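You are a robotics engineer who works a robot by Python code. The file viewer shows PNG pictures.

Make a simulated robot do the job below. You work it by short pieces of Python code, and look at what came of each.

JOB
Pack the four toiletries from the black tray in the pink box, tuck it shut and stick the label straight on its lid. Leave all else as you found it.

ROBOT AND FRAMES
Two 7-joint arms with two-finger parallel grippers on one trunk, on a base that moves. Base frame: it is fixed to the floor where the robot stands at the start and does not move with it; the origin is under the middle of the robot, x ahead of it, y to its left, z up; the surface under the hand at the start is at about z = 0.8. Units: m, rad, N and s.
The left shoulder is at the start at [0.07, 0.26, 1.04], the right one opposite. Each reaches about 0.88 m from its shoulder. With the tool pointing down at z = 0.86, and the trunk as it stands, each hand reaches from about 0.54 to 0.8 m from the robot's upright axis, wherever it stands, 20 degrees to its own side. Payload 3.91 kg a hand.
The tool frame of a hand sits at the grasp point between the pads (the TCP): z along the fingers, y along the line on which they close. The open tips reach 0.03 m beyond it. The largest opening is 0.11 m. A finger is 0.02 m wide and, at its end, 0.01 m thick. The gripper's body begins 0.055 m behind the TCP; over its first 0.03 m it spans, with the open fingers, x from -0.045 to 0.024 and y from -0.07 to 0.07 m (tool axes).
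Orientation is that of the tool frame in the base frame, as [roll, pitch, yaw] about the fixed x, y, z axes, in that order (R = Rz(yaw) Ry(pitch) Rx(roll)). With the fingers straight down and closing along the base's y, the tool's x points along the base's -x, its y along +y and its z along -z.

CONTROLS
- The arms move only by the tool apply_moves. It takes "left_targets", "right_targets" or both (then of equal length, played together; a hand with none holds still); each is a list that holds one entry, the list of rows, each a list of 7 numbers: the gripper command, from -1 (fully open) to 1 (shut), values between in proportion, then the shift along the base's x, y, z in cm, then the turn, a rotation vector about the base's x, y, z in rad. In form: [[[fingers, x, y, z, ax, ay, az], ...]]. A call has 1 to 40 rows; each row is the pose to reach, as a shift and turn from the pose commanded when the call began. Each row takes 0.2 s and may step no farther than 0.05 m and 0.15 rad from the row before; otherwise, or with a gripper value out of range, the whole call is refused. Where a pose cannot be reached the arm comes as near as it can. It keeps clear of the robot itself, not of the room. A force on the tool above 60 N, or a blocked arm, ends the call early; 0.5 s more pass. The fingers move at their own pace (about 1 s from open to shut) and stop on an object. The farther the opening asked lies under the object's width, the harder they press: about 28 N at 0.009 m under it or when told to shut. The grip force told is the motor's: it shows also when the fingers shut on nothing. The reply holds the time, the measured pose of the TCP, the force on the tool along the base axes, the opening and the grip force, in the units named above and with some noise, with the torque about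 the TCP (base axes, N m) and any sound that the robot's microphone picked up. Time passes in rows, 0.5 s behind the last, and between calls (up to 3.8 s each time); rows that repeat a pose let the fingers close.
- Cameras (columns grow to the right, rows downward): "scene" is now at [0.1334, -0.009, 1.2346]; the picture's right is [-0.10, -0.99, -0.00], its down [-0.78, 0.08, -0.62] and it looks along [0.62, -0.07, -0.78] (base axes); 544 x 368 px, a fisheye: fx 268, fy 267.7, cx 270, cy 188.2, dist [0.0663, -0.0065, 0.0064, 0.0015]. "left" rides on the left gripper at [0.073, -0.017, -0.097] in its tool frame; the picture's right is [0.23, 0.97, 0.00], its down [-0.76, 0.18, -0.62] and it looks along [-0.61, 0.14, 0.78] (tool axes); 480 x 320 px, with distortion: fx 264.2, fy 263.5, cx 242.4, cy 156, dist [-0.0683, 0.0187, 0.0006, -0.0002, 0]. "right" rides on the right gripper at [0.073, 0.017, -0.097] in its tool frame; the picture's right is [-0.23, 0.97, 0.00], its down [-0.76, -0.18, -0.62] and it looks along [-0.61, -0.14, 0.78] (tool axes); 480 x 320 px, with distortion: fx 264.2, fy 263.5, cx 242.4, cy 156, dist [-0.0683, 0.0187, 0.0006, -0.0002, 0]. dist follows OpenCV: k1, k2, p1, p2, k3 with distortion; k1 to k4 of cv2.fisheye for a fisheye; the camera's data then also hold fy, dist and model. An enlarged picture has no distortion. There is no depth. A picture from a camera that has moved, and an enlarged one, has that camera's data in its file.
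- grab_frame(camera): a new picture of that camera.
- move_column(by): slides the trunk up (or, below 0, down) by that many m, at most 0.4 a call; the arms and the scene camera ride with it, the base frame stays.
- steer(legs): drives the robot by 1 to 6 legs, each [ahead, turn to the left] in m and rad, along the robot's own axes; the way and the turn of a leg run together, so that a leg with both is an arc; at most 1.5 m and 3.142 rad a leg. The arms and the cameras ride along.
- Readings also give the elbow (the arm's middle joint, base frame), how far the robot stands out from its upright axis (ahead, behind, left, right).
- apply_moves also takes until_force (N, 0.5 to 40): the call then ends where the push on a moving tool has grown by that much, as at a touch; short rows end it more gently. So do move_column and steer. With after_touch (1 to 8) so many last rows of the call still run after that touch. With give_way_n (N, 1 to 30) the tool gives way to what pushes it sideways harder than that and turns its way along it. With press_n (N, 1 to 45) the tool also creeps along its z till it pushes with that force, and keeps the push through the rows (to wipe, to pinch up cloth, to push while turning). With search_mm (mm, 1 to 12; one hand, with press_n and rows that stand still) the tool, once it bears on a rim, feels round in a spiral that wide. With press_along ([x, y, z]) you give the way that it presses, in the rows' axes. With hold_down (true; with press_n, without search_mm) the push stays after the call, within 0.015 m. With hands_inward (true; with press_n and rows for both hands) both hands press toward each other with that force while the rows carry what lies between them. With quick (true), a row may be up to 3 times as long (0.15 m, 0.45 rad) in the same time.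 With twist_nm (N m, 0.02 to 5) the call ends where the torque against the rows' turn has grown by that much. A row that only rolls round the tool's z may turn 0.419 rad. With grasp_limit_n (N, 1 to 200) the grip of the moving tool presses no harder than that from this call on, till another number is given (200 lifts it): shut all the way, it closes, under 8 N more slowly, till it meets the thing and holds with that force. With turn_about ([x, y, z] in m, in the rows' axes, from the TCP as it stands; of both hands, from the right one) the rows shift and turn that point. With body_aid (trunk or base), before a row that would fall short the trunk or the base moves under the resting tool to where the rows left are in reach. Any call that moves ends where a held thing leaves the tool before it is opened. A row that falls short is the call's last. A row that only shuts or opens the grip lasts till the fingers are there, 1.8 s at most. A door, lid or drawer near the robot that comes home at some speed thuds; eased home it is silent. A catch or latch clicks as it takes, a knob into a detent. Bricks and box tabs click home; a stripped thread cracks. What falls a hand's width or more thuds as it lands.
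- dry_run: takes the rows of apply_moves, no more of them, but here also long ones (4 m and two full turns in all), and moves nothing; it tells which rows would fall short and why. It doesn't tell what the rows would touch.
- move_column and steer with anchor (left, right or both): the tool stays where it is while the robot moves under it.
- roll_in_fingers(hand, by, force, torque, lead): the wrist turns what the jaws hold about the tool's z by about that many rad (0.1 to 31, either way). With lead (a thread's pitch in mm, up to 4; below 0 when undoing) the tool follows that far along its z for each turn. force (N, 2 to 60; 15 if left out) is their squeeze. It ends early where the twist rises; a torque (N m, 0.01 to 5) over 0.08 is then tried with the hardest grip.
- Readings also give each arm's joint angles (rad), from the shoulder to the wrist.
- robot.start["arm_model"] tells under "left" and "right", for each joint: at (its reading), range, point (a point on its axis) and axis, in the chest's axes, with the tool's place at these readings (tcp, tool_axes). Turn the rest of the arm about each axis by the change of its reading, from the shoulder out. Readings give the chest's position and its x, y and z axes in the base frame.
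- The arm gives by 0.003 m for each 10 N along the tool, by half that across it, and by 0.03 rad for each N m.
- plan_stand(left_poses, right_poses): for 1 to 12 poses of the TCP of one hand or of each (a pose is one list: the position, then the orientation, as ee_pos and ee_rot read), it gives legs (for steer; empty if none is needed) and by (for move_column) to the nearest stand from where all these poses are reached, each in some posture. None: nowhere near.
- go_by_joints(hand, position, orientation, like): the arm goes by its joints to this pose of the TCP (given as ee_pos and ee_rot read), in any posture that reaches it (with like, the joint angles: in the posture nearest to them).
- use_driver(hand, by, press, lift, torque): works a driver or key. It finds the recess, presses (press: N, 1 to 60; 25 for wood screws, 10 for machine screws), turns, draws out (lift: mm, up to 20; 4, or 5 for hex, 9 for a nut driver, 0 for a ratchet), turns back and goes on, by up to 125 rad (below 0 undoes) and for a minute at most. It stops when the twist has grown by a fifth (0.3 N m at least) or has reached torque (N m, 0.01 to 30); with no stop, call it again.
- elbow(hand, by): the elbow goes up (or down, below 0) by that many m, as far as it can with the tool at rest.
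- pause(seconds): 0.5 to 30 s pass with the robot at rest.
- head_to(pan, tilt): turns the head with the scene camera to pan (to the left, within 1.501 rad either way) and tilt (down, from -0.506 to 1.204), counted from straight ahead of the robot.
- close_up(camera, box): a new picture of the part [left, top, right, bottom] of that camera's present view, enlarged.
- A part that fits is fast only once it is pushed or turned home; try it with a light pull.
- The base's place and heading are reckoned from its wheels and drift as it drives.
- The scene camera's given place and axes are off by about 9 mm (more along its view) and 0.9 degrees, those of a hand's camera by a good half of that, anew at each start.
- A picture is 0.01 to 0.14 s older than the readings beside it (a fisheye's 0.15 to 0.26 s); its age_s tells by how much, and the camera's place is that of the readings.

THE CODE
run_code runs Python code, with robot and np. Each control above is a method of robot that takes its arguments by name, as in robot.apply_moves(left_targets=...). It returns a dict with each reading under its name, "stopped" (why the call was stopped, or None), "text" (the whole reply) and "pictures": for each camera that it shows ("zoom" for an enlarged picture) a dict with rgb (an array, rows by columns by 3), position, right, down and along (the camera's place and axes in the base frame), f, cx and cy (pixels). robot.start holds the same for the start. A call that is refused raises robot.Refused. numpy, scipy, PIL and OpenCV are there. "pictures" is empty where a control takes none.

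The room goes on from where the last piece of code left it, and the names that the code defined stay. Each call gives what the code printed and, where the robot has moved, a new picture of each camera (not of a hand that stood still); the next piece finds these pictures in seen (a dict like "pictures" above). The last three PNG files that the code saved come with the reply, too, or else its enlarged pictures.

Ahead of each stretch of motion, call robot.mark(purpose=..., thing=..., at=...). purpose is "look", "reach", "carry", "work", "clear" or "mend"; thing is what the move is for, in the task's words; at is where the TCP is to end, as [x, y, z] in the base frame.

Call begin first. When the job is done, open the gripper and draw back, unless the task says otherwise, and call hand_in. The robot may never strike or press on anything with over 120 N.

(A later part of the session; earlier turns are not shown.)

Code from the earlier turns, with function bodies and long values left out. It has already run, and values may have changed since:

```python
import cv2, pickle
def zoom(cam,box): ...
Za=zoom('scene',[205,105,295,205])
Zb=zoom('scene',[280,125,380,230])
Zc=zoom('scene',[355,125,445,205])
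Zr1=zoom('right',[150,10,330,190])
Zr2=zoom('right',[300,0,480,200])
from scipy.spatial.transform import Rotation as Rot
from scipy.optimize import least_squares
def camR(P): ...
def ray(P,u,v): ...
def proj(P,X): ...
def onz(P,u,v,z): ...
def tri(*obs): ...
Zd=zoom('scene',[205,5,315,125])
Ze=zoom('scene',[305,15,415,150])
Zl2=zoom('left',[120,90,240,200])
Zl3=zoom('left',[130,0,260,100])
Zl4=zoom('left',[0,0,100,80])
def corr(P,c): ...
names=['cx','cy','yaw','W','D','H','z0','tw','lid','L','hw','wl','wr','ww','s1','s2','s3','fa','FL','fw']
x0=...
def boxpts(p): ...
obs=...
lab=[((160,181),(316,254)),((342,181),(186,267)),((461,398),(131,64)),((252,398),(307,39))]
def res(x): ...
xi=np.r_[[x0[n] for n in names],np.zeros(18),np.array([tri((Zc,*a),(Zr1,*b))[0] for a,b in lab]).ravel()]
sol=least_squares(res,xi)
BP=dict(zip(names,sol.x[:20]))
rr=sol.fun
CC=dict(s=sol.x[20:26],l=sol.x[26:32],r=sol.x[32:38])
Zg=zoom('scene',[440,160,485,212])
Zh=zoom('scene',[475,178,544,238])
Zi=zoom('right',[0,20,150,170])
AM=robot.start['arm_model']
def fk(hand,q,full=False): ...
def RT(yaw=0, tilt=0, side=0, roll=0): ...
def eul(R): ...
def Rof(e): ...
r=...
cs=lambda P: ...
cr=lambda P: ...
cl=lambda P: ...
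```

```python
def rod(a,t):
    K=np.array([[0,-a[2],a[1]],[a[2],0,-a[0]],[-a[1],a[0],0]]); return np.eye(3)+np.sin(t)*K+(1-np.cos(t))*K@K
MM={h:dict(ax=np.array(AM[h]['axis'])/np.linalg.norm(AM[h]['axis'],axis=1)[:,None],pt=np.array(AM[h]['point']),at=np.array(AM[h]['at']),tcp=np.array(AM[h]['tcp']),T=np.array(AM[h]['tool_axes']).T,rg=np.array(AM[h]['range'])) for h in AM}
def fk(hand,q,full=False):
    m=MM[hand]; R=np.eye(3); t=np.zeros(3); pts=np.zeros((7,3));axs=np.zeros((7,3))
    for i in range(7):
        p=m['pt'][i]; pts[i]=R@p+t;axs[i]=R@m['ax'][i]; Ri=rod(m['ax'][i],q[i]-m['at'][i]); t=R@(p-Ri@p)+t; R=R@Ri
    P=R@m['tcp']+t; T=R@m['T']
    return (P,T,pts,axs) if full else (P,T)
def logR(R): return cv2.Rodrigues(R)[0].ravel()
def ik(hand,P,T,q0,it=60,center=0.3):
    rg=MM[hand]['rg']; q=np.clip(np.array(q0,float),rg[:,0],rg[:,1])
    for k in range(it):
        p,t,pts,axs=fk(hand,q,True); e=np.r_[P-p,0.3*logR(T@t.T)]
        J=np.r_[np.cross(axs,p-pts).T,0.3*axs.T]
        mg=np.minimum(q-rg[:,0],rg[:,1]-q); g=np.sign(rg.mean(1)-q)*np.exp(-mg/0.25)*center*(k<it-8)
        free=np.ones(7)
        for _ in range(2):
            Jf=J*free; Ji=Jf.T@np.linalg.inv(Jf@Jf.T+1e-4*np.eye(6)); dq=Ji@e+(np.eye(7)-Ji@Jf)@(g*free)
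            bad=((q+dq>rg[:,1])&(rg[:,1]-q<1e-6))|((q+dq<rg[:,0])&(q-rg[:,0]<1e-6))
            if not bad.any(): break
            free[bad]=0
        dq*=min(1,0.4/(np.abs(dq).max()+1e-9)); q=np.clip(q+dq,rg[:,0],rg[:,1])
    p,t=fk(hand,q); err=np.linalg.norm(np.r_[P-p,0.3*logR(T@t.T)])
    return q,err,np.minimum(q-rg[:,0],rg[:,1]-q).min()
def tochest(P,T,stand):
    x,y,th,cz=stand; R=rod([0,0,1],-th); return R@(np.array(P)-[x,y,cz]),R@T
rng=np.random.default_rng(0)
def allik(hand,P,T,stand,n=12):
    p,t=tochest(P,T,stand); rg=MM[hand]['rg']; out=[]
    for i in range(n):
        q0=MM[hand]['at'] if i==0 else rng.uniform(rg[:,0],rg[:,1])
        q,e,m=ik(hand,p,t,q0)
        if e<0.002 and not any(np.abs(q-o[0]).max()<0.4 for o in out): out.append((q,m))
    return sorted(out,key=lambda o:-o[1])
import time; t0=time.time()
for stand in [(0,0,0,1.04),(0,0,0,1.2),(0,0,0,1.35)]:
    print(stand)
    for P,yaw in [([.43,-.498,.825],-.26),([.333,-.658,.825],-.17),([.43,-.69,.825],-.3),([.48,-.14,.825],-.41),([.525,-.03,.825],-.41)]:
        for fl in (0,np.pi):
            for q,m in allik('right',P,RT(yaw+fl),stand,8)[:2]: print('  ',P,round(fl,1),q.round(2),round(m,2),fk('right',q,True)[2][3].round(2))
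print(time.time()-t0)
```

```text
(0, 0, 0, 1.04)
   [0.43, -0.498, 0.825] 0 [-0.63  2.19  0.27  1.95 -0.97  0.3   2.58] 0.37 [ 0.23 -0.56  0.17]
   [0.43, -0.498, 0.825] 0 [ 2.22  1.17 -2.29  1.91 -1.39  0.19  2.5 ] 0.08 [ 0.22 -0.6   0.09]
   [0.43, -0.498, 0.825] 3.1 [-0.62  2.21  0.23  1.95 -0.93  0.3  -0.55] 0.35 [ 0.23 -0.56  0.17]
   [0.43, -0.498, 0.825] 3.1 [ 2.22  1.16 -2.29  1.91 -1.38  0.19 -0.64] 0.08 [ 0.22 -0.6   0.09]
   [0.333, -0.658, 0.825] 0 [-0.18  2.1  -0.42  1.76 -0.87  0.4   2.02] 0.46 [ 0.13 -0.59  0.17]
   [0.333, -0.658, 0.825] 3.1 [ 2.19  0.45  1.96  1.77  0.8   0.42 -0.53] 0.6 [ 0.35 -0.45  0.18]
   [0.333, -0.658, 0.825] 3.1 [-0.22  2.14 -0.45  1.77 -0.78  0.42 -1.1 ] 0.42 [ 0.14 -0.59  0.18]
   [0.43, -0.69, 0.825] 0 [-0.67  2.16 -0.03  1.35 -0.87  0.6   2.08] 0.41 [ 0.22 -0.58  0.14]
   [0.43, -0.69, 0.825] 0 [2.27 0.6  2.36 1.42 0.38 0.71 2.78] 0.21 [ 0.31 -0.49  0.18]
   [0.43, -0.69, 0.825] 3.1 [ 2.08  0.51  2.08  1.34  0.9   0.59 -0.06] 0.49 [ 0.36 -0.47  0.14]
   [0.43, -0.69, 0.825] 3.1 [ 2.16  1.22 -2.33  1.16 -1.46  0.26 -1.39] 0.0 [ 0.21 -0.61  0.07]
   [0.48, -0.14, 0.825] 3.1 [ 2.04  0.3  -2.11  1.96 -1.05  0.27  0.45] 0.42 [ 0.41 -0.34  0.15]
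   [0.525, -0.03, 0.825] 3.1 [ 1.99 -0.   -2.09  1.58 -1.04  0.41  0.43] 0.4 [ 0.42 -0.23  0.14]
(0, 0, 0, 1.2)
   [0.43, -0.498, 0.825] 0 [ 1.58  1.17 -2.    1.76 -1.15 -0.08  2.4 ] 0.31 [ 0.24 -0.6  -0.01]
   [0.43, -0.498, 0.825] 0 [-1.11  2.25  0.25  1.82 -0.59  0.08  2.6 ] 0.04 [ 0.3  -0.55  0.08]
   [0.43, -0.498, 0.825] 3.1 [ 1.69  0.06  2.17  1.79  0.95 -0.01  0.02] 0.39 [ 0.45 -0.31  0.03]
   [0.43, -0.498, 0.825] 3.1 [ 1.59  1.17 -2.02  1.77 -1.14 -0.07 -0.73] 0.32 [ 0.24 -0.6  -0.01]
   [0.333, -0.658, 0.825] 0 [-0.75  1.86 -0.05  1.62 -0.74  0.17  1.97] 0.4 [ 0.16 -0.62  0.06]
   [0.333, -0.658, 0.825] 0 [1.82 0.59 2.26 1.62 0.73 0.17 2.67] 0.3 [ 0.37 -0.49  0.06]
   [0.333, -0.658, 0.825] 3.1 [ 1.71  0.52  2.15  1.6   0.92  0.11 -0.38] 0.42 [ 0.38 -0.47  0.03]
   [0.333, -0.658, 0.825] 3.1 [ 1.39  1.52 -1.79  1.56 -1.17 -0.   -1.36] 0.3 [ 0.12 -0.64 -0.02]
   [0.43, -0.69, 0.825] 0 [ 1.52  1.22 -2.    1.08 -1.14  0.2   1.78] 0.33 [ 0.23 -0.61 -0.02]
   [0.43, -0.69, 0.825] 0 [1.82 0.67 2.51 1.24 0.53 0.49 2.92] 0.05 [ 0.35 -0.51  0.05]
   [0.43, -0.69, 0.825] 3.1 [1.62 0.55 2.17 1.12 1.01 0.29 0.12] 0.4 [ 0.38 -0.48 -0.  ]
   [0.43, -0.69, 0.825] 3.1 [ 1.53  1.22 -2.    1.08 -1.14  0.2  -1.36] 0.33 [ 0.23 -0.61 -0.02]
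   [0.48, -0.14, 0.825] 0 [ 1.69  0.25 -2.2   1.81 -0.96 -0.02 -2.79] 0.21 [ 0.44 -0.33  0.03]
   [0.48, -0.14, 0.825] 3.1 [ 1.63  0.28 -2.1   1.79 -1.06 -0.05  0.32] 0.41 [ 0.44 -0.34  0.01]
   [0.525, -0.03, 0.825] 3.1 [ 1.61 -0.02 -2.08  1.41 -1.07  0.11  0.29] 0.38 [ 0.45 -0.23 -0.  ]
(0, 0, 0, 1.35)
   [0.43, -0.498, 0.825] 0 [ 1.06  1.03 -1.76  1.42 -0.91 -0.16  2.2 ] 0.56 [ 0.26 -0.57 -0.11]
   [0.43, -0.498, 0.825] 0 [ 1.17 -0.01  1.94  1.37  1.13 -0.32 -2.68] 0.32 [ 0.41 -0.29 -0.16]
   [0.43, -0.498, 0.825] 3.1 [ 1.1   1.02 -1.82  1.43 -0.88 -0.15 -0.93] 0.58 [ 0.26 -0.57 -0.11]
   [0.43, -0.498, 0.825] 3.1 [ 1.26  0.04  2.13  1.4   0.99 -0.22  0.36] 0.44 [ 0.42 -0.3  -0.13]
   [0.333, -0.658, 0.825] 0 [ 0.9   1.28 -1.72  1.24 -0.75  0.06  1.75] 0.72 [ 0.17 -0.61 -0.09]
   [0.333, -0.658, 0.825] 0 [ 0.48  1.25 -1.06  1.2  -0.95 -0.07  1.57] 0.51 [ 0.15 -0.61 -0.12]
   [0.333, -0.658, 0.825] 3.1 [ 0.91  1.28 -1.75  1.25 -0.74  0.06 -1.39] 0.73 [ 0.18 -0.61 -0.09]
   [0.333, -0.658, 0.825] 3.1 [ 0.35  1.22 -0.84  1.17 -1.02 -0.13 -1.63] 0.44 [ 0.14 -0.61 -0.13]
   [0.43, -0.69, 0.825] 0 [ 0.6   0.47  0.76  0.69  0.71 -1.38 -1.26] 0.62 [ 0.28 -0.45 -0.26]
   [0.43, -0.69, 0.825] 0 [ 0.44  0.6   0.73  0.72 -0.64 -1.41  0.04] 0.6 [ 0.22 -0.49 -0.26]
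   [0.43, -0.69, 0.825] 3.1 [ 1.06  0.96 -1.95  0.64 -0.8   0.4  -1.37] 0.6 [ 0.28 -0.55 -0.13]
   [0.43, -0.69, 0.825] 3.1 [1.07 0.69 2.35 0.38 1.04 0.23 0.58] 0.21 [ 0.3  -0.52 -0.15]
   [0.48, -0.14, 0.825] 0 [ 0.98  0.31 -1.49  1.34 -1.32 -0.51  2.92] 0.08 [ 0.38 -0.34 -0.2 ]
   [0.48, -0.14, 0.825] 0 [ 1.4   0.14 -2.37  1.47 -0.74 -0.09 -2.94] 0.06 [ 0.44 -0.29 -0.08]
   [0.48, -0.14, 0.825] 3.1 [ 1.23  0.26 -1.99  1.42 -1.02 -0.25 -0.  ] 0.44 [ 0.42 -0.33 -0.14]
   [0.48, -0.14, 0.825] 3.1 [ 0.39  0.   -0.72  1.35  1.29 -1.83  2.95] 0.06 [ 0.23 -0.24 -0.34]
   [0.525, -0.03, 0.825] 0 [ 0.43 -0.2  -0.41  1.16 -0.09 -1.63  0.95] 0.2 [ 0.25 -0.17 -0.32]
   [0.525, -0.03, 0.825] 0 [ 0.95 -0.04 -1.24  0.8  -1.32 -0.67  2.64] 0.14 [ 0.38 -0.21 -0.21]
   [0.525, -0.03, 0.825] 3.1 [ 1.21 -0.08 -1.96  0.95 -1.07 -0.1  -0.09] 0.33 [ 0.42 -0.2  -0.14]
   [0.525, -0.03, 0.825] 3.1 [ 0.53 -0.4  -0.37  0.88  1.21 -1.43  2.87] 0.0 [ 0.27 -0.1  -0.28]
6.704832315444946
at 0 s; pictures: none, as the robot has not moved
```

```python
def BF(u,v,z,p=None):
    p=p or BP; c,s=np.cos(p['yaw']),np.sin(p['yaw']); return np.array([p['cx']+c*u-s*v,p['cy']+s*u+c*v,z])
by=BP['yaw']
natR=np.array([0.4,0.3,0,1.3,0,-1.3,0.]); natL=natR.copy()
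for cz in (1.25,1.3,1.35,1.4):
    print(cz)
    for P,yaw in [([.43,-.498,.825],-.26),([.363,-.578,.825],0),([.333,-.658,.825],-.17),([.43,-.69,.825],-.6),(BF(0,-.06,.825),by),(BF(0,.06,.825),by),(BF(0,.06,.94),by),(BF(-.01,-.25,.94),by),([.43,-.498,.94],-.26)]:
        p,t=tochest(P,RT(yaw),(0,0,0,cz)); q,e,m=ik('right',p,t,natR); print('  ',np.round(P,2),q.round(2),round(e,3),round(m,2),fk('right',q,True)[2][3].round(2))
```

```text
1.25
   [ 0.43 -0.5   0.82] [ 0.26  0.11  0.66  1.75 -0.18 -2.01 -0.24] 0.014 0.0 [ 0.19 -0.32 -0.35]
   [ 0.36 -0.58  0.82] [ 0.15  0.25  0.7   1.75  0.2  -2.01 -0.92] 0.014 0.0 [ 0.15 -0.37 -0.35]
   [ 0.33 -0.66  0.82] [ 0.25  0.34  0.96  1.57 -0.04 -1.99 -0.8 ] 0.0 0.02 [ 0.17 -0.41 -0.33]
   [ 0.43 -0.69  0.82] [ 0.46  0.48  0.79  1.17 -0.08 -1.82 -0.21] 0.0 0.18 [ 0.23 -0.45 -0.28]
   [ 0.48 -0.14  0.82] [ 0.27  0.   -0.4   1.77  0.25 -2.01  0.57] 0.017 0.0 [ 0.2  -0.25 -0.36]
   [ 0.53 -0.03  0.82] [ 0.49 -0.17 -0.56  1.42  0.34 -1.95  0.66] 0.0 0.06 [ 0.27 -0.18 -0.31]
   [ 0.53 -0.03  0.94] [ 0.48 -0.16 -0.52  1.64  0.23 -2.01  0.75] 0.07 0.0 [ 0.26 -0.19 -0.32]
   [ 0.39 -0.31  0.94] [-0.03  0.05  0.1   2.28  0.09 -2.01  0.23] 0.11 0.0 [ 0.09 -0.28 -0.38]
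   [ 0.43 -0.5   0.94] [ 0.17  0.04  0.64  1.98 -0.15 -2.01 -0.28] 0.12 0.0 [ 0.16 -0.29 -0.37]
1.3
   [ 0.43 -0.5   0.82] [ 0.22  0.15  0.55  1.64  0.05 -1.9  -0.35] 0.0 0.1 [ 0.18 -0.33 -0.36]
   [ 0.36 -0.58  0.82] [ 0.19  0.19  0.84  1.64 -0.07 -1.9  -0.79] 0.0 0.1 [ 0.16 -0.35 -0.36]
   [ 0.33 -0.66  0.82] [ 0.24  0.31  1.02  1.46 -0.18 -1.85 -0.7 ] 0.0 0.16 [ 0.17 -0.4  -0.34]
   [ 0.43 -0.69  0.82] [ 0.44  0.48  0.8   1.03 -0.15 -1.67 -0.15] 0.0 0.33 [ 0.23 -0.45 -0.29]
   [ 0.48 -0.14  0.82] [ 0.27 -0.   -0.42  1.66  0.32 -1.92  0.52] 0.0 0.09 [ 0.2  -0.25 -0.36]
   [ 0.53 -0.03  0.82] [ 0.45 -0.19 -0.53  1.3   0.34 -1.79  0.63] 0.0 0.21 [ 0.25 -0.17 -0.32]
   [ 0.53 -0.03  0.94] [ 0.5  -0.16 -0.54  1.55  0.27 -2.01  0.72] 0.031 0.0 [ 0.27 -0.18 -0.31]
   [ 0.39 -0.31  0.94] [-0.09  0.04  0.08  2.21  0.1  -2.01  0.23] 0.084 0.0 [ 0.07 -0.28 -0.38]
   [ 0.43 -0.5   0.94] [ 0.21  0.07  0.64  1.89 -0.16 -2.01 -0.26] 0.072 0.0 [ 0.17 -0.31 -0.36]
1.35
   [ 0.43 -0.5   0.82] [ 0.21  0.13  0.59  1.51 -0.06 -1.75 -0.28] 0.0 0.26 [ 0.17 -0.33 -0.36]
   [ 0.36 -0.58  0.82] [ 0.19  0.17  0.9   1.5  -0.27 -1.75 -0.65] 0.0 0.26 [ 0.16 -0.35 -0.36]
   [ 0.33 -0.66  0.82] [ 0.22  0.31  1.04  1.3  -0.35 -1.69 -0.55] 0.0 0.32 [ 0.16 -0.4  -0.34]
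   [ 0.43 -0.69  0.82] [ 0.44  0.5   0.77  0.84 -0.16 -1.49 -0.12] 0.0 0.51 [ 0.23 -0.46 -0.28]
   [ 0.48 -0.14  0.82] [ 0.23 -0.03 -0.39  1.52  0.33 -1.76  0.47] 0.0 0.25 [ 0.19 -0.24 -0.36]
   [ 0.53 -0.03  0.82] [ 0.42 -0.21 -0.45  1.17  0.14 -1.63  0.76] 0.0 0.19 [ 0.25 -0.17 -0.32]
   [ 0.53 -0.03  0.94] [ 0.5  -0.17 -0.55  1.46  0.3  -1.99  0.69] 0.0 0.02 [ 0.27 -0.18 -0.31]
   [ 0.39 -0.31  0.94] [-0.06  0.03  0.1   2.12  0.09 -2.01  0.22] 0.048 0.0 [ 0.08 -0.27 -0.38]
   [ 0.43 -0.5   0.94] [ 0.25  0.1   0.65  1.78 -0.18 -2.01 -0.24] 0.027 0.0 [ 0.19 -0.32 -0.36]
1.4
   [ 0.43 -0.5   0.82] [ 0.2   0.14  0.61  1.34 -0.23 -1.59 -0.14] 0.0 0.42 [ 0.17 -0.33 -0.36]
   [ 0.36 -0.58  0.82] [ 0.17  0.21  0.89  1.32 -0.46 -1.58 -0.45] 0.0 0.43 [ 0.15 -0.36 -0.36]
   [ 0.33 -0.66  0.82] [ 0.19  0.36  0.99  1.11 -0.44 -1.51 -0.42] 0.0 0.5 [ 0.15 -0.42 -0.34]
   [ 0.43 -0.69  0.82] [ 0.51  0.55  0.72  0.53 -0.06 -1.26 -0.21] 0.0 0.49 [ 0.24 -0.47 -0.26]
   [ 0.48 -0.14  0.82] [ 0.22 -0.07 -0.31  1.37  0.19 -1.6   0.53] 0.0 0.34 [ 0.18 -0.23 -0.36]
   [ 0.53 -0.03  0.82] [ 0.45 -0.19 -0.41  0.97 -0.15 -1.46  1.01] 0.0 0.21 [ 0.26 -0.17 -0.32]
   [ 0.53 -0.03  0.94] [ 0.46 -0.18 -0.55  1.34  0.35 -1.84  0.63] 0.0 0.17 [ 0.26 -0.18 -0.32]
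   [ 0.39 -0.31  0.94] [ 0.01  0.    0.16  2.01 -0.   -2.01  0.24] 0.004 0.0 [ 0.1  -0.27 -0.38]
   [ 0.43 -0.5   0.94] [ 0.22  0.16  0.54  1.67  0.07 -1.95 -0.36] 0.0 0.06 [ 0.18 -0.34 -0.36]
at 0 s; pictures: none, as the robot has not moved
```

```python
q0=np.array(robot.start['right_joint angles'])
cz=1.41
for P,T in [([.41,-.51,.93],RT(-.26,.14)),([.40,-.52,.96],RT(-.26,.2))]:
    p,t=tochest(P,T,(0,0,0,cz)); q1,e,m=ik('right',p,t,natR); print(q1.round(2),e,m)
    for s in np.linspace(0,1,11):
        p,t,pts,ax=fk('right',q0+(q1-q0)*s,True); print(round(s,1),(p+[0,0,cz]).round(3),t[:,2].round(2),t[:,0].round(2),pts[3].round(2))
# swivel map
def swivel(hand,P,T,stand,qs,n=60):
    p,t=tochest(P,T,stand); out=[]
    for sg in (1,-1):
        q=qs.copy(); L=[]; prev=None
        for i in range(n):
            for _ in range(5):
                pp,tt,pts,axs=fk(hand,q,True); J=np.r_[np.cross(axs,pp-pts).T,axs.T]; q=q+np.linalg.pinv(J)@np.r_[p-pp,logR(t@tt.T)]
            nv=np.linalg.svd(J)[2][-1]
            if prev is None: nv=nv*np.sign(nv[2])*sg
            elif nv@prev<0: nv=-nv
            prev=nv; L.append(q.copy()); q=q+nv*0.12
        out=out+L if sg==1 else L[::-1]+out
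    return np.array(out)
rg=MM['right']['rg']
for P,T in [([.42,-.318,.98],RT(0,0)),([.41,-.51,.93],RT(-.26,.14)),(BF(0,.06,.825),RT(by,.14))]:
    p,t=tochest(P,T,(0,0,0,cz)); q1,e,m=ik('right',p,t,natR); print(P)
    for q in swivel('right',P,T,(0,0,0,cz),q1,50)[::5]: print('   ',q.round(2),np.minimum(q-rg[:,0],rg[:,1]-q).min().round(2))
```

```text
[ 0.16  0.07  0.69  1.74  0.04 -1.79 -0.47] 2.7755575615628914e-16 0.21916862280377591
0.0 [ 0.421 -0.318  1.351] [ 0.  0. -1.] [-1.  0. -0.] [ 0.27 -0.51  0.2 ]
0.1 [ 0.481 -0.217  1.35 ] [ 0.21  0.21 -0.95] [-0.83 -0.47 -0.29] [ 0.32 -0.49  0.17]
0.2 [ 0.517 -0.111  1.374] [ 0.35  0.5  -0.79] [-0.46 -0.64 -0.61] [ 0.36 -0.47  0.12]
0.3 [ 0.541 -0.032  1.426] [ 0.44  0.74 -0.51] [-0.09 -0.53 -0.84] [ 0.4  -0.44  0.06]
0.4 [ 0.572 -0.008  1.492] [ 0.55  0.82 -0.16] [ 0.18 -0.31 -0.93] [ 0.41 -0.42 -0.  ]
0.5 [ 0.623 -0.05   1.536] [0.72 0.69 0.11] [ 0.3  -0.16 -0.94] [ 0.41 -0.4  -0.08]
0.6 [ 0.683 -0.149  1.52 ] [0.9  0.39 0.17] [ 0.24 -0.13 -0.96] [ 0.4  -0.38 -0.15]
0.7 [ 0.72  -0.278  1.424] [ 1.    0.05 -0.04] [-0.03 -0.12 -0.99] [ 0.36 -0.37 -0.22]
0.8 [ 0.695 -0.4    1.263] [ 0.89 -0.2  -0.42] [-0.44 -0.03 -0.9 ] [ 0.31 -0.35 -0.28]
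0.9 [ 0.587 -0.482  1.079] [ 0.55 -0.23 -0.8 ] [-0.8   0.13 -0.59] [ 0.24 -0.33 -0.33]
1.0 [ 0.41 -0.51  0.93] [ 0.13 -0.04 -0.99] [-0.96  0.25 -0.14] [ 0.16 -0.31 -0.37]
[ 0.17  0.06  0.73  1.85  0.11 -1.84 -0.57] 4.47545209131181e-16 0.1711981947210517
0.0 [ 0.421 -0.318  1.351] [ 0.  0. -1.] [-1.  0. -0.] [ 0.27 -0.51  0.2 ]
0.1 [ 0.479 -0.214  1.35 ] [ 0.22  0.22 -0.95] [-0.82 -0.49 -0.3 ] [ 0.32 -0.49  0.17]
0.2 [ 0.512 -0.105  1.376] [ 0.35  0.52 -0.78] [-0.42 -0.66 -0.62] [ 0.36 -0.47  0.12]
0.3 [ 0.53  -0.025  1.434] [ 0.43  0.76 -0.48] [-0.02 -0.53 -0.85] [ 0.4  -0.44  0.06]
0.4 [ 0.557 -0.002  1.506] [ 0.53  0.84 -0.12] [ 0.26 -0.29 -0.92] [ 0.41 -0.42 -0.  ]
0.5 [ 0.605 -0.049  1.557] [0.7  0.69 0.17] [ 0.38 -0.15 -0.91] [ 0.41 -0.4  -0.08]
0.6 [ 0.664 -0.155  1.546] [0.9  0.37 0.24] [ 0.31 -0.14 -0.94] [ 0.4  -0.38 -0.15]
0.7 [ 0.7   -0.289  1.452] [1.   0.01 0.03] [ 0.03 -0.14 -0.99] [ 0.36 -0.36 -0.22]
0.8 [ 0.676 -0.413  1.291] [ 0.9  -0.23 -0.37] [-0.39 -0.05 -0.92] [ 0.31 -0.35 -0.28]
0.9 [ 0.572 -0.495  1.108] [ 0.58 -0.25 -0.77] [-0.77  0.12 -0.63] [ 0.24 -0.33 -0.33]
1.0 [ 0.4  -0.52  0.96] [ 0.19 -0.05 -0.98] [-0.95  0.25 -0.2 ] [ 0.15 -0.3  -0.37]
[0.42, -0.318, 0.98]
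    [ 1.4  -0.06 -3.44  1.74  3.45 -2.81  0.01] -1.98
    [ 1.43  0.19 -3.07  1.73  3.1  -2.84 -0.19] -1.63
    [ 1.36  0.43 -2.69  1.75  2.76 -2.79 -0.37] -1.3
    [ 1.2   0.61 -2.28  1.78  2.45 -2.67 -0.5 ] -0.98
    [ 0.97  0.71 -1.85  1.83  2.15 -2.54 -0.57] -0.69
    [ 0.71  0.72 -1.42  1.87  1.86 -2.42 -0.58] -0.41
    [ 0.46  0.66 -1.    1.91  1.53 -2.3  -0.55] -0.3
    [ 0.27  0.52 -0.63  1.95  1.15 -2.21 -0.48] -0.2
    [ 0.15  0.34 -0.3   1.98  0.72 -2.15 -0.37] -0.14
    [ 0.1   0.14  0.    2.    0.26 -2.12 -0.24] -0.11
    [ 0.12 -0.03  0.23  2.   -0.11 -2.11 -0.13] -0.1
    [ 0.21 -0.22  0.53  1.99 -0.57 -2.13 -0.  ] -0.13
    [ 0.36 -0.37  0.85  1.96 -1.   -2.18  0.12] -0.18
    [ 0.56 -0.47  1.21  1.92 -1.41 -2.27  0.21] -0.26
    [ 0.81 -0.49  1.6   1.88 -1.77 -2.38  0.25] -0.38
    [ 1.05 -0.44  2.    1.83 -2.11 -2.52  0.24] -0.64
    [ 1.25 -0.3   2.4   1.78 -2.44 -2.67  0.17] -0.97
    [ 1.38 -0.09  2.78  1.75 -2.78 -2.79  0.03] -1.31
    [ 1.43  0.15  3.15  1.73 -3.13 -2.84 -0.16] -1.66
    [ 1.38  0.39  3.53  1.74 -3.47 -2.8  -0.34] -2.0
[0.41, -0.51, 0.93]
    [ 1.19  0.64 -2.86  1.18  3.15 -3.1  -0.44] -1.68
    [ 1.09  0.79 -2.43  1.2   2.9  -3.05 -0.72] -1.43
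    [ 0.91  0.88 -1.98  1.25  2.68 -2.93 -0.94] -1.22
    [ 0.69  0.9  -1.52  1.3   2.49 -2.77 -1.11] -1.03
    [ 0.47  0.86 -1.05  1.36  2.31 -2.58 -1.24] -0.84
    [ 0.29  0.74 -0.61  1.43  2.08 -2.35 -1.33] -0.62
    [ 0.18  0.56 -0.21  1.52  1.78 -2.11 -1.34] -0.31
    [ 0.14  0.39  0.09  1.61  1.37 -1.93 -1.19] 0.08
    [ 0.12  0.25  0.32  1.69  0.91 -1.84 -0.95] 0.17
    [ 0.13  0.14  0.52  1.73  0.43 -1.8  -0.68] 0.21
    [ 0.16  0.07  0.69  1.74  0.04 -1.79 -0.47] 0.22
    [ 0.24  0.01  0.89  1.73 -0.45 -1.8  -0.2 ] 0.21
    [ 0.35 -0.02  1.1   1.69 -0.92 -1.84  0.07] 0.17
    [ 0.49 -0.02  1.33  1.61 -1.39 -1.93  0.31] 0.07
    [ 0.67 -0.01  1.62  1.51 -1.8  -2.12  0.45] -0.33
    [ 0.88  0.04  1.98  1.41 -2.12 -2.39  0.43] -0.66
    [ 1.06  0.16  2.35  1.33 -2.39 -2.66  0.29] -0.92
    [ 1.17  0.32  2.73  1.25 -2.65 -2.9   0.08] -1.18
    [ 1.22  0.5   3.11  1.2  -2.92 -3.06 -0.2 ] -1.45
    [ 1.18  0.68  3.51  1.18 -3.19 -3.1  -0.5 ] -1.72
[ 0.5251 -0.0326  0.825 ]
    [ 1.24 -0.66 -3.75  1.    0.26  0.23  4.42] -1.42
    [ 1.31 -0.54 -3.36  1.01 -0.04  0.25  4.11] -1.11
    [ 1.3  -0.4  -2.99  0.99 -0.35  0.21  3.79] -0.79
    [ 1.24 -0.28 -2.62  0.93 -0.64  0.09  3.47] -0.47
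    [ 1.15 -0.18 -2.24  0.84 -0.86 -0.1   3.16] -0.15
    [ 1.03 -0.11 -1.85  0.77 -1.   -0.37  2.86] 0.14
    [ 0.9  -0.07 -1.44  0.75 -1.04 -0.67  2.57] 0.34
    [ 0.76 -0.05 -1.07  0.78 -0.98 -0.97  2.25] 0.35
    [ 0.61 -0.06 -0.78  0.88 -0.78 -1.21  1.88] 0.34
    [ 0.49 -0.1  -0.64  0.98 -0.43 -1.34  1.46] 0.31
    [ 0.43 -0.13 -0.6   1.01 -0.11 -1.37  1.12] 0.27
    [ 0.4  -0.2  -0.57  1.    0.31 -1.35  0.7 ] 0.2
    [ 0.4  -0.31 -0.46  0.91  0.68 -1.26  0.27] 0.09
    [ 0.44 -0.45 -0.19  0.81  0.93 -1.06 -0.11] -0.05
    [ 0.52 -0.57  0.19  0.75  1.03 -0.79 -0.43] -0.17
    [ 0.62 -0.67  0.62  0.75  1.03 -0.5  -0.7 ] -0.26
    [ 0.75 -0.73  1.07  0.8   0.95 -0.25 -0.96] -0.33
    [ 0.9  -0.76  1.52  0.87  0.81 -0.05 -1.22] -0.36
    [ 1.06 -0.75  1.96  0.93  0.61  0.11 -1.48] -0.35
    [ 1.2  -0.69  2.39  0.99  0.36  0.21 -1.76] -0.29
at 0 s; pictures: none, as the robot has not moved
```

```python
def lidframe(al,p=None):
    p=p or BP; Rz=rod([0,0,1],p['yaw']); h=BF(p['D']/2-.003,0,p['z0']+p['H'],p)
    e=Rz@np.array([-np.cos(al),0,np.sin(al)]); n=Rz@np.array([-np.sin(al),0,-np.cos(al)]); y=Rz@np.array([0,1.,0]); return h,e,n,y
def wingpose(s,al,psi,th=np.radians(45),sw=(.09,.048),p=None):
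    p=p or BP; h,e,n,y=lidframe(al,p); wd=s*y*np.cos(psi)+n*np.sin(psi)
    z=-np.sin(th)*wd-np.cos(th)*e; x=np.cos(th)*wd-np.sin(th)*e
    tip=h+s*y*p['hw']+e*sw[0]+wd*sw[1]
    return tip-.03*z,np.array([x,np.cross(z,x),z]).T
def flappose(al,phi,s,v=0,f=.04,p=None):
    p=p or BP; h,e,n,y=lidframe(al,p); fd=e*np.cos(phi)+n*np.sin(phi); z=-fd; x=s*y
    return h+e*p['L']+y*v+fd*f-.03*z,np.array([x,np.cross(z,x),z]).T
d=np.radians
def chain(hand,poses,stand,q=None,show=True):
    q=natR.copy() if q is None else q; w=9
    for P,T in poses:
        p,t=tochest(P,T,stand); q,e,m=ik(hand,p,t,q); w=min(w,m if e<.002 else -e)
        if show: print('   ',hand,np.round(P,2),q.round(2),round(e,3),round(m,2))
    return round(w,2)
ly=-0.095
for stand in [(0,0,0,1.41),(0,0,-.2,1.41),(0,0,-.4,1.41),(0,0,0,1.3),(0,0,-.4,1.3),(0,0,-.4,1.2)]:
    out={}
    for hand,s in (('left',1),('right',-1)):
        out[hand+'wing']=chain(hand,[wingpose(s,d(a),d(b)) for a,b in [(90,95),(90,45),(90,0),(90,45),(90,95),(70,95),(50,95)]],stand,show=False)
        for sx in (1,-1): out[hand+'flap%d'%sx]=chain(hand,[flappose(d(90),d(b),sx) for b in (90,60,30,0,30,60,90,110)],stand,show=False)
    for ro in (1,-1):
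        out['label%d'%ro]=chain('right',[([.385,-.322,.868],RT(ly,d(77),roll=ro*np.pi/2)),(BF(-.08,0,.89),RT(by,d(82),roll=ro*np.pi/2))],stand,show=False)
    out['pack']=chain('right',[(P,RT(yw,.14)) for P,yw in [([.43,-.498,.825],-.26),([.363,-.578,.825],0),([.333,-.658,.825],-.17),([.43,-.69,.825],-.6),([.333,-.658,.92],-.17),(BF(-.01,-.25,.94),by),(BF(0,-.06,.825),by),(BF(0,.06,.825),by),(BF(0,.06,.94),by)]],stand,show=False)
    print(stand,{k:float(v) for k,v in out.items()})
```

```text
(0, 0, 0, 1.41) {'leftwing': -0.18, 'leftflap1': -0.04, 'leftflap-1': -0.04, 'rightwing': -0.06, 'rightflap1': -0.15, 'rightflap-1': -0.06, 'label1': 0.03, 'label-1': 0.03, 'pack': 0.15}
(0, 0, -0.2, 1.41) {'leftwing': 0.57, 'leftflap1': -0.04, 'leftflap-1': -0.02, 'rightwing': -0.01, 'rightflap1': -0.07, 'rightflap-1': -0.02, 'label1': 0.0, 'label-1': 0.0, 'pack': 0.08}
(0, 0, -0.4, 1.41) {'leftwing': 0.49, 'leftflap1': -0.24, 'leftflap-1': -0.11, 'rightwing': 0.05, 'rightflap1': -0.06, 'rightflap-1': -0.05, 'label1': -0.01, 'label-1': -0.01, 'pack': -0.09}
(0, 0, 0, 1.3) {'leftwing': -0.08, 'leftflap1': -0.08, 'leftflap-1': -0.08, 'rightwing': -0.12, 'rightflap1': -0.16, 'rightflap-1': -0.15, 'label1': 0.09, 'label-1': 0.09, 'pack': -0.05}
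(0, 0, -0.4, 1.3) {'leftwing': -0.11, 'leftflap1': -0.14, 'leftflap-1': -0.21, 'rightwing': -0.04, 'rightflap1': -0.14, 'rightflap-1': -0.08, 'label1': 0.02, 'label-1': 0.02, 'pack': -0.04}
(0, 0, -0.4, 1.2) {'leftwing': -0.18, 'leftflap1': -0.23, 'leftflap-1': -0.2, 'rightwing': -0.11, 'rightflap1': -0.13, 'rightflap-1': -0.13, 'label1': -0.1, 'label-1': 0.0, 'pack': -0.11}
at 0 s; pictures: none, as the robot has not moved
```

```python
def flappose2(al,phi,s,gam,cam,v=.075,f=.045,p=None):
    # s: side the hand comes from (+1 left); gam: 0 from the tip edge, 90deg from the side; cam=+1: camera on the side toward the flap's free edge
    p=p or BP; h,e,n,y=lidframe(al,p); fd=e*np.cos(phi)+n*np.sin(phi); z=-np.cos(gam)*fd-np.sin(gam)*s*y; x=cam*(np.sin(gam)*fd-np.cos(gam)*s*y)
    return h+e*p['L']+s*y*v+fd*f-.03*z,np.array([x,np.cross(z,x),z]).T
def best(hand,poses,stand):
    b=-9
    for j7 in (-1.5,0,1.5):
        q=natR.copy(); q[6]=j7; b=max(b,chain(hand,poses,stand,q,show=False))
    return float(b)
for stand in [(0,0,0,1.42),(0,0,-.2,1.42),(0,0,-.3,1.42),(0,0,-.4,1.42)]:
    print(stand)
    for hand,s in (('left',1),('right',-1)):
        print('  ',hand,'flap',{(g,c):best(hand,[flappose2(d(90),d(b),s,d(g),c) for b in (60,30,0,30,60,90,110,125)],stand) for g in (45,60,75,90) for c in (1,-1)})
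        print('  ',hand,'lead',{sx:best(hand,[flappose(d(90),d(b),sx,v=s*.04,f=0.0) for b in (90,60,40,60,90,100)],stand) for sx in (1,-1)})
        print('  ',hand,'wing',{th:best(hand,[wingpose(s,d(a),d(b),d(th)) for a,b in [(90,95),(90,45),(90,0),(90,45),(90,95),(70,95),(50,95)]],stand) for th in (40,50,60)})
```

```text
(0, 0, 0, 1.42)
   left flap {(45, 1): -0.08, (45, -1): 0.42, (60, 1): -0.02, (60, -1): -0.0, (75, 1): -0.02, (75, -1): -0.02, (90, 1): -0.03, (90, -1): -0.04}
   left lead {1: 0.36, -1: 0.32}
   left wing {40: 0.05, 50: -0.02, 60: -0.04}
   right flap {(45, 1): -0.14, (45, -1): 0.37, (60, 1): -0.12, (60, -1): 0.49, (75, 1): -0.14, (75, -1): 0.67, (90, 1): -0.13, (90, -1): 0.85}
   right lead {1: -0.02, -1: -0.02}
   right wing {40: -0.04, 50: 0.13, 60: 0.08}
(0, 0, -0.2, 1.42)
   left flap {(45, 1): -0.09, (45, -1): 0.71, (60, 1): -0.06, (60, -1): 0.78, (75, 1): -0.02, (75, -1): 0.65, (90, 1): 0.0, (90, -1): 0.44}
   left lead {1: 0.48, -1: 0.47}
   left wing {40: 0.54, 50: 0.5, 60: 0.38}
   right flap {(45, 1): -0.1, (45, -1): 0.5, (60, 1): -0.09, (60, -1): 0.62, (75, 1): -0.08, (75, -1): 0.81, (90, 1): -0.08, (90, -1): 0.82}
   right lead {1: -0.01, -1: -0.01}
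   right wing {40: 0.0, 50: -0.05, 60: 0.04}
(0, 0, -0.3, 1.42)
   left flap {(45, 1): -0.08, (45, -1): 0.67, (60, 1): -0.08, (60, -1): 0.79, (75, 1): -0.04, (75, -1): 0.75, (90, 1): -0.06, (90, -1): 0.62}
   left lead {1: 0.52, -1: 0.52}
   left wing {40: 0.55, 50: 0.6, 60: 0.48}
   right flap {(45, 1): -0.08, (45, -1): 0.57, (60, 1): -0.07, (60, -1): 0.7, (75, 1): -0.07, (75, -1): 0.85, (90, 1): -0.06, (90, -1): 0.82}
   right lead {1: 0.03, -1: 0.03}
   right wing {40: 0.07, 50: 0.0, 60: 0.01}
(0, 0, -0.4, 1.42)
   left flap {(45, 1): -0.1, (45, -1): 0.6, (60, 1): -0.1, (60, -1): 0.77, (75, 1): -0.07, (75, -1): 0.79, (90, 1): -0.11, (90, -1): 0.7}
   left lead {1: 0.5, -1: 0.5}
   left wing {40: 0.54, 50: 0.52, 60: 0.49}
   right flap {(45, 1): -0.06, (45, -1): 0.54, (60, 1): -0.12, (60, -1): 0.67, (75, 1): -0.06, (75, -1): 0.74, (90, 1): -0.02, (90, -1): 0.73}
   right lead {1: 0.01, -1: 0.01}
   right wing {40: 0.08, 50: 0.0, 60: -0.0}
at 0 s; pictures: none, as the robot has not moved
```

```python
ST=dict(robot.start)
def upd(r,show=True):
    for k,v in r.items():
        if k not in('pictures','text'): ST[k]=v
    if show:
        print('stopped:',r.get('stopped'))
        print('\n'.join(l for l in r['text'].split('\n') if not any(w in l for w in('chest axes','stands out','head pan','elbow'))))
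    return r
robot.mark(purpose='reach',thing='hand lotion in the black tray',at=[0.42,-0.318,1.36])
r=upd(robot.move_column(by=0.38))
```

```text
stopped: None
time_s: 5.2
left_ee_pos: [0.4525, 0.0668, 1.5009]
left_ee_rot: [3.142, 0.0, -3.14]
left_contact_force: [0.2, -0.4, -0.2]
left_torque: [0.0, -0.01, -0.04]
left_opening: 0.1102
left_gripper_force: 0.1
left_joint angles: [2.793, 0.003, -2.368, 1.649, -0.654, 1.164, -3.012]
right_ee_pos: [0.4205, -0.3166, 1.3594]
right_ee_rot: [-3.141, 0.0, 3.141]
right_contact_force: [-0.8, -0.5, -0.2]
right_torque: [-0.01, 0.0, 0.01]
right_opening: 0.11
right_gripper_force: 0.1
right_joint angles: [2.398, 0.801, -1.972, 2.143, -1.461, 0.583, 2.829]
trunk travel left (down, up): [-0.93, 0.01]
robot x, y, heading: [0.0007, -0.0002, 0.001]
chest position: [0.0004, 0.0003, 1.418]
at 5 s; pictures: scene, right, left
```

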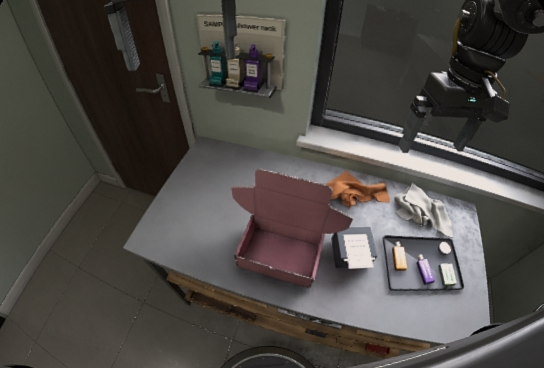

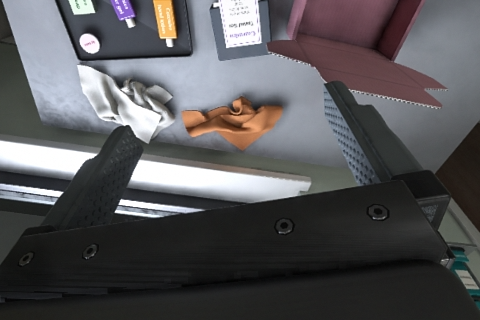

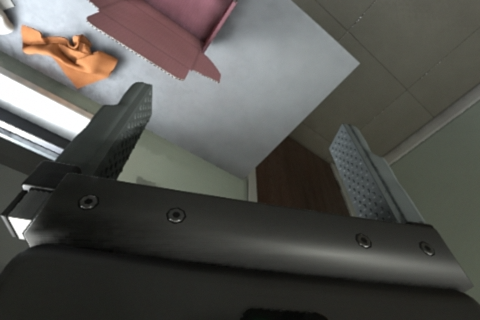

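```python
S1=dict(seen)
Ya=zoom('scene',[228,165,356,292]); Yb=zoom('scene',[380,228,468,298]); Yc=zoom('scene',[328,222,382,274])
for z in (Ya,Yb,Yc): print({a:b for a,b in z.items() if a!='rgb'})
```

```text
{'position': array([ 0.1333, -0.0091,  1.6127]), 'right': array([-0.1045, -0.9945, -0.0002]), 'down': array([-0.7773,  0.0818, -0.6238]), 'along': array([ 0.6204, -0.065 , -0.7816]), 'f': 1068.6, 'cx': 175.6, 'cy': 97.3, 'age_s': 0.229}
{'position': array([ 0.1333, -0.0091,  1.6127]), 'right': array([-0.1045, -0.9945, -0.0002]), 'down': array([-0.7773,  0.0818, -0.6238]), 'along': array([ 0.6204, -0.065 , -0.7816]), 'f': 1118.9, 'cx': -484.2, 'cy': -101.2, 'age_s': 0.229}
{'position': array([ 0.1333, -0.0091,  1.6127]), 'right': array([-0.1045, -0.9945, -0.0002]), 'down': array([-0.7773,  0.0818, -0.6238]), 'along': array([ 0.6204, -0.065 , -0.7816]), 'f': 2029.4, 'cx': -409.8, 'cy': -209.9, 'age_s': 0.229}
at 5 s; pictures: 028_zoom.png, 029_zoom.png, 030_zoom.png
```

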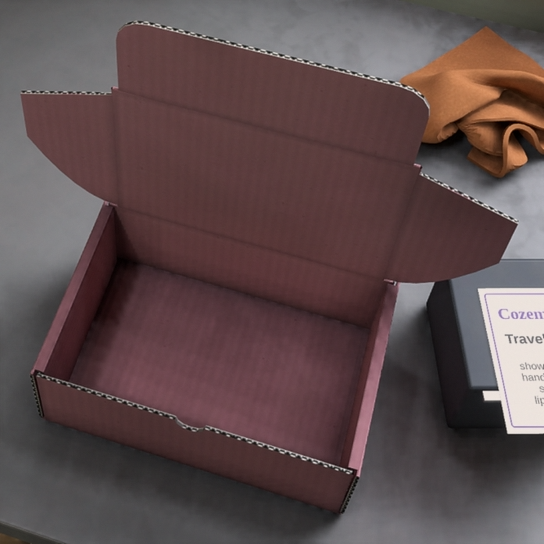

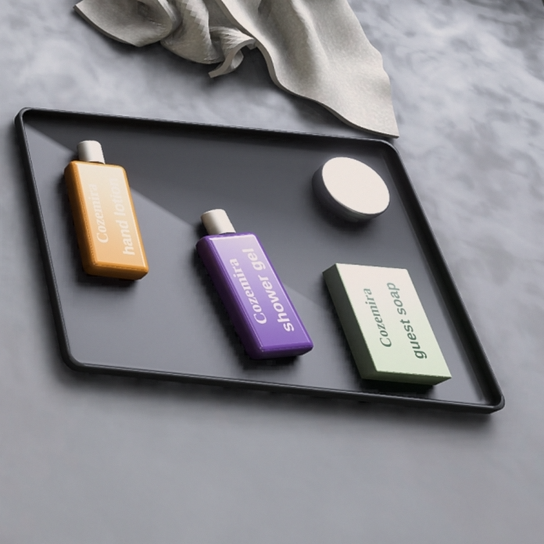

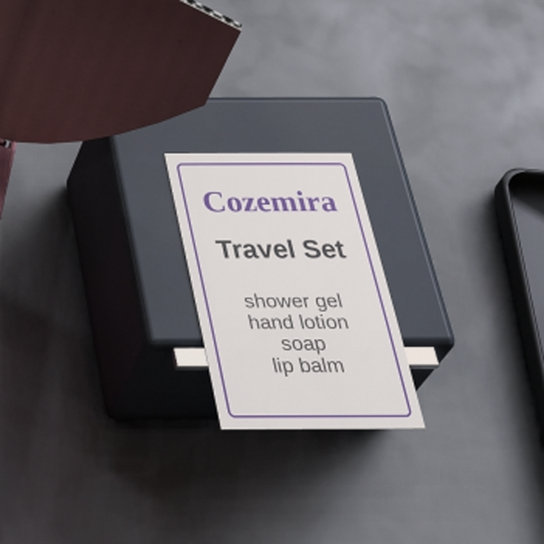

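```python
Yr1=zoom('right',[55,0,280,75]); Yr2=zoom('right',[260,0,460,120]); Yl1=zoom('left',[80,0,245,95])
for z in (Yr1,Yr2,Yl1): print({a:b for a,b in z.items() if a in('f','cx','cy')})
```

```text
{'f': 538.7, 'cx': 401.3, 'cy': 357.3}
{'f': 596.2, 'cx': -39.9, 'cy': 387.7}
{'f': 735.7, 'cx': 472.3, 'cy': 473.3}
at 5 s; pictures: 031_zoom.png, 032_zoom.png, 033_zoom.png
```

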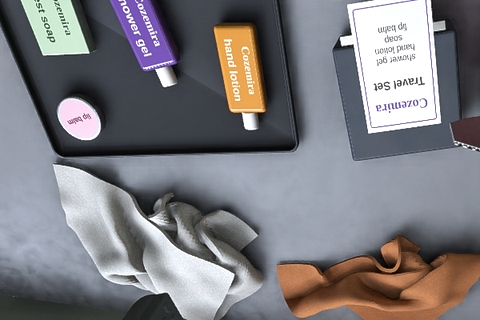

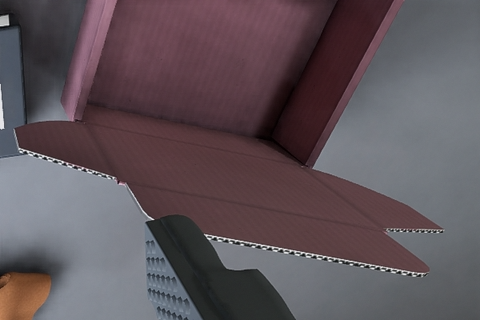

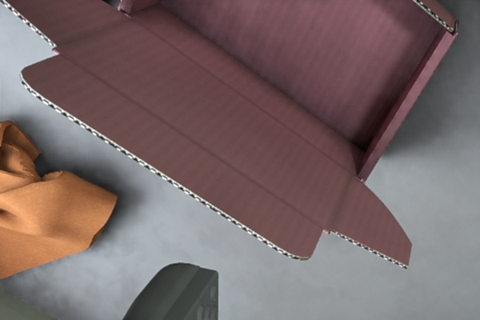

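```python
obs+=[('s',Ya,'FLt',31,371,1),('s',Ya,'FLb',42,417,1),('s',Ya,'BLt',104,203,1),('s',Ya,'BRt',398,284,1),('s',Ya,'FRt',358,477,1),('s',Ya,'FRb',342,513,1),('s',Ya,'BLi',122,260,.6),('s',Ya,'BRi',368,328,.6),
('s',Ya,'lid1L',112,87,1),('s',Ya,'lid1R',420,166,1),('s',Ya,'w1L',22,94,1),('s',Ya,'w2L',27,134,1),('s',Ya,'w1R',517,224,1),('s',Ya,'w2R',499,262,1),('s',Yc,'w1R',241,29,1),('s',Yc,'w2R',206,103,1),
('r',Yr2,'w1L',443,230,1),('r',Yr2,'w1R',18,149,1),('r',Yr2,'w2R',14,128,1),('r',Yr2,'BLt',312,168,1),('r',Yr2,'BRt',75,121,1),('r',Yr2,'BLi',270,138,.6),('r',Yr2,'lid1R',118,182,.6),
('l',Yl1,'w1L',408,266,1),('l',Yl1,'w2L',411,244,1),('l',Yl1,'BLt',365,181,1),('l',Yl1,'FLt',457,33,1),('l',Yl1,'lid1R',54,51,.6),('l',Yl1,'lid1L',325,231,.6)]
FP={ # free points
'lab_fl':[('s',Zc,160,181),('r',Zr1,316,254),('s',Yc,164,153),('r',Yr1,441,123)],
'lab_fr':[('s',Zc,342,181),('r',Zr1,186,267),('s',Yc,351,153),('r',Yr1,368,134)],
'lab_nr':[('s',Zc,461,398),('r',Zr1,131,64),('s',Yc,425,428),('r',Yr1,346,5)],
'lab_nl':[('s',Zc,252,398),('r',Zr1,307,39),('s',Yc,220,429)],
'soap_fl':[('s',Zh,256,216),('s',Yb,336,264),('r',Yr1,89,52)],
'soap_fr':[('s',Zh,358,222),('s',Yb,407,269),('r',Yr1,43,55)],
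'soap_nr':[('s',Zh,471,353),('s',Yb,451,377)],
'soap_nl':[('s',Zh,360,344),('s',Yb,377,371)],
'soapb_nl':[('s',Zh,323,363),('s',Yb,362,379)],
'soapb_fl':[('s',Zh,226,235),('s',Yb,323,273)],
'balm':[('s',Zh,252,129),('s',Yb,355.5,185.5),('r',Yr1,79,119)],
'or_c':[('s',Zg,245,272),('s',Yb,110,214),('r',Yr1,238,69)],
}
def bundle(obs,FP,BP,CC):
    keys=list(FP); X0=np.array([tri(*[(corr(P,CC[c]),u,v) for c,P,u,v in FP[k]])[0] for k in keys])
    def res(x):
        p=dict(zip(names,x[:20])); C=dict(s=x[20:26],l=x[26:32],r=x[32:38]); q=boxpts(p); r=[]; X=dict(zip(keys,x[38:].reshape(-1,3))); cache={}
        def cp(c,P):
            if id(P) not in cache: cache[id(P)]=corr(P,C[c])
            return cache[id(P)]
        for c,P,n,u,v,w in obs: r+=list((proj(cp(c,P),q[n])[0]-[u,v])/P['f']/0.002*w)
        for k in keys:
            for c,P,u,v in FP[k]: r+=list((proj(cp(c,P),X[k])[0]-[u,v])/P['f']/0.002*(.4 if k=='or_c' else 1))
        for pre in('lab_','soap_'):
            z=np.array([X[k][2] for k in keys if k.startswith(pre)]); r+=list((z-z.mean())/.001)
        for c,(a,b) in dict(s=(.005,.009),l=(.003,.005),r=(.003,.005)).items(): r+=list(C[c][:3]/a)+list(C[c][3:]/b)
        r+=[(p['L']-p['D']+.003)/.002]
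        return np.array(r)
    s=least_squares(res,np.r_[[BP[n] for n in names],CC['s'],CC['l'],CC['r'],X0.ravel()],loss='soft_l1')
    sd=np.sqrt(np.diag(np.linalg.inv(s.jac.T@s.jac)))
    return dict(zip(names,map(float,s.x[:20]))),dict(s=s.x[20:26],l=s.x[26:32],r=s.x[32:38]),dict(zip(keys,s.x[38:].reshape(-1,3))),s,sd
BP,CC,XP,sol,sd=bundle(obs,FP,BP,CC)
print({k:round(v,4) for k,v in BP.items()}); print(sd[:20]); print(CC); print(sol.cost,len(sol.fun),np.abs(sol.fun).max())
for k,v in XP.items(): print(k,v)
```

```text
{'cx': 0.4959, 'cy': -0.0871, 'yaw': -0.407, 'W': 0.2371, 'D': 0.1531, 'H': 0.0814, 'z0': 0.8008, 'tw': 0.0094, 'lid': 1.595, 'L': 0.1476, 'hw': 0.1073, 'wl': -0.0137, 'wr': -0.0205, 'ww': 0.0711, 's1': 0.0636, 's2': 0.114, 's3': 0.1404, 'fa': 0.0112, 'FL': 0.0745, 'fw': 0.1023}
[0.0027 0.0044 0.0045 0.001  0.0008 0.0011 0.0032 0.0007 0.0078 0.0012 0.0005 0.014  0.0146 0.0006 0.0012 0.0012 0.0012 0.0857 0.0021 0.0007]
{'s': array([-0.0003, -0.0001,  0.0147,  0.0014,  0.0062, -0.0108]), 'l': array([-0.0062,  0.0003, -0.0052,  0.0039, -0.004 ,  0.0021]), 'r': array([ 0.0081, -0.0015,  0.0001, -0.0041,  0.0027, -0.0024])}
32.8392089766992 223 2.9482879505335444
lab_fl [ 0.5146 -0.289   0.8725]
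lab_fr [ 0.5077 -0.3644  0.8722]
lab_nr [ 0.3942 -0.3533  0.8721]
lab_nl [ 0.4012 -0.2782  0.8723]
soap_fl [ 0.3783 -0.6328  0.8186]
soap_fr [ 0.3699 -0.6815  0.8187]
soap_nr [ 0.2973 -0.6676  0.8187]
soap_nl [ 0.3062 -0.6199  0.8187]
soapb_nl [ 0.306  -0.6206  0.8004]
soapb_fl [ 0.3787 -0.6341  0.8007]
balm [ 0.4348 -0.6838  0.816 ]
or_c [ 0.4296 -0.4867  0.8182]
at 5 s; pictures: none, as the robot has not moved
```

```python
from scipy.interpolate import CubicSpline, PchipInterpolator
by=BP['yaw']
CMD={h:(np.array(ST[h+'_ee_pos']),Rof(ST[h+'_ee_rot'])) for h in('left','right')}; GR={'left':-1.,'right':-1.}
def g_of(w): return float(np.clip(1-2*w/0.11,-1,1))
def stand(): 
    x,y,th=ST['robot x, y, heading']; return (x,y,th,ST['chest position'][2])
def meas(h): return np.array(ST[h+'_ee_pos']),Rof(ST[h+'_ee_rot'])
def dense(h,way,start=None,smooth=True):
    # way: list of (P,R,opening or None); returns a function of s in [0,len(way)]
    P0,R0=start or CMD[h]; Ps=[P0]+[np.array(w[0],float) for w in way]; Rs=[R0]+[w[1] for w in way]
    gs=[GR[h]]
    for w in way: gs.append(gs[-1] if w[2] is None else g_of(w[2]))
    return np.array(Ps),Rs,np.array(gs)
def mkrows(ways,v=0.04,w=0.12,ease=(True,True),nmin=2):
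    hs=list(ways); D={h:dense(h,ways[h]) for h in hs}; n=len(ways[hs[0]])
    seg=np.array([max(max(np.linalg.norm(D[h][0][i+1]-D[h][0][i])/v,np.linalg.norm(logR(D[h][1][i+1]@D[h][1][i].T))/w) for h in hs) for i in range(n)]); seg=np.maximum(seg,.2)
    t=np.r_[0,np.cumsum(seg)]; N=max(nmin,int(np.ceil(t[-1]+1.0*sum(ease))))
    while True:
        sp=np.ones(N)
        if ease[0] and N>3: sp[0]=.4; sp[1]=.8
        if ease[1] and N>3: sp[-1]=.25; sp[-2]=.6
        tt=np.cumsum(sp)/sp.sum()*t[-1]; out={}; ok=True; poses={}
        for h in hs:
            Ps,Rs,gs=D[h]; pp=PchipInterpolator(t,Ps)(tt); gg=np.interp(tt,t,gs); rows=[]; poses[h]=[]; pr=(Ps[0],Rs[0])
            for x,p,g in zip(tt,pp,gg):
                i=min(np.searchsorted(t,x,side='right')-1,n-1); f=(x-t[i])/seg[i]; R=Rot.from_rotvec(f*logR(Rs[i+1]@Rs[i].T)).as_matrix()@Rs[i]
                if np.linalg.norm(p-pr[0])>.049 or np.linalg.norm(logR(R@pr[1].T))>.147: ok=False
                pr=(p,R); poses[h].append(pr); rows.append([float(np.clip(g,-1,1)),*map(float,(p-Ps[0])*100),*map(float,Rot.from_matrix(R@Rs[0].T).as_rotvec())])
            out[h]=rows
        if ok: return out,poses
        N+=1
def go(ways,v=0.04,w=0.12,ease=(True,True),tail=None,dry=False,show=True,**kw):
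    rows,poses=mkrows(ways,v,w,ease)
    if tail:  # rows that repeat the last pose with other openings
        for h in rows:
            for o in tail.get(h,[None]*len(next(iter(tail.values())))): rows[h].append([rows[h][-1][0] if o is None else g_of(o)]+rows[h][-1][1:])
    a={h+'_targets':[rows[h]] for h in rows}
    dr=robot.dry_run(**a)
    if dry or 'every row is in reach' not in dr['text']:
        print(len(next(iter(rows.values()))),'rows; DRY:',dr['text']); 
        if dry: return poses
        raise RuntimeError('not in reach')
    r=robot.apply_moves(**a,**kw); upd(r,False)
    for h in rows:
        GR[h]=rows[h][-1][0]; CMD[h]=poses[h][-1] if r['stopped'] is None else meas(h)
        P,R=meas(h)
        if show: print(h,'stopped:',r['stopped'],'pos',P,'err mm',((P-poses[h][-1][0])*1000).round(1),'rot err',logR(R@poses[h][-1][1].T).round(3),'F',r[h+'_contact_force'],'tq',r[h+'_torque'],'open',r[h+'_opening'],'grip',r[h+'_gripper_force'],'q',r[h+'_joint angles'],'chest',r['chest position'][2])
    extra=[l for l in r['text'].split('\n') if not l.startswith(('left_','right_','time_s','trunk','robot x','stands','chest','head'))]
    if extra and show: print(extra)
    return r
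P1,T1=np.array([.365,-.53,1.0]),RT(-.26,.2)
p,t=tochest(P1,T1,stand()); q1,e,m=ik('right',p,t,natR); print(q1,e,m)
robot.mark(purpose='reach',thing='hand lotion in the black tray',at=P1.tolist())
try:
    r=upd(robot.go_by_joints(hand='right',position=P1.tolist(),orientation=eul(T1).tolist(),like=q1.tolist())); CMD['right']=(P1,T1)
except robot.Refused as ex: print('refused',ex)
```

```text
[ 0.1333  0.0825  0.7752  1.9781  0.1684 -1.9622 -0.6702] 2.5438405243138006e-16 0.044903905598658866
refused it found no way there; nothing moved
at 5 s; pictures: scene
```

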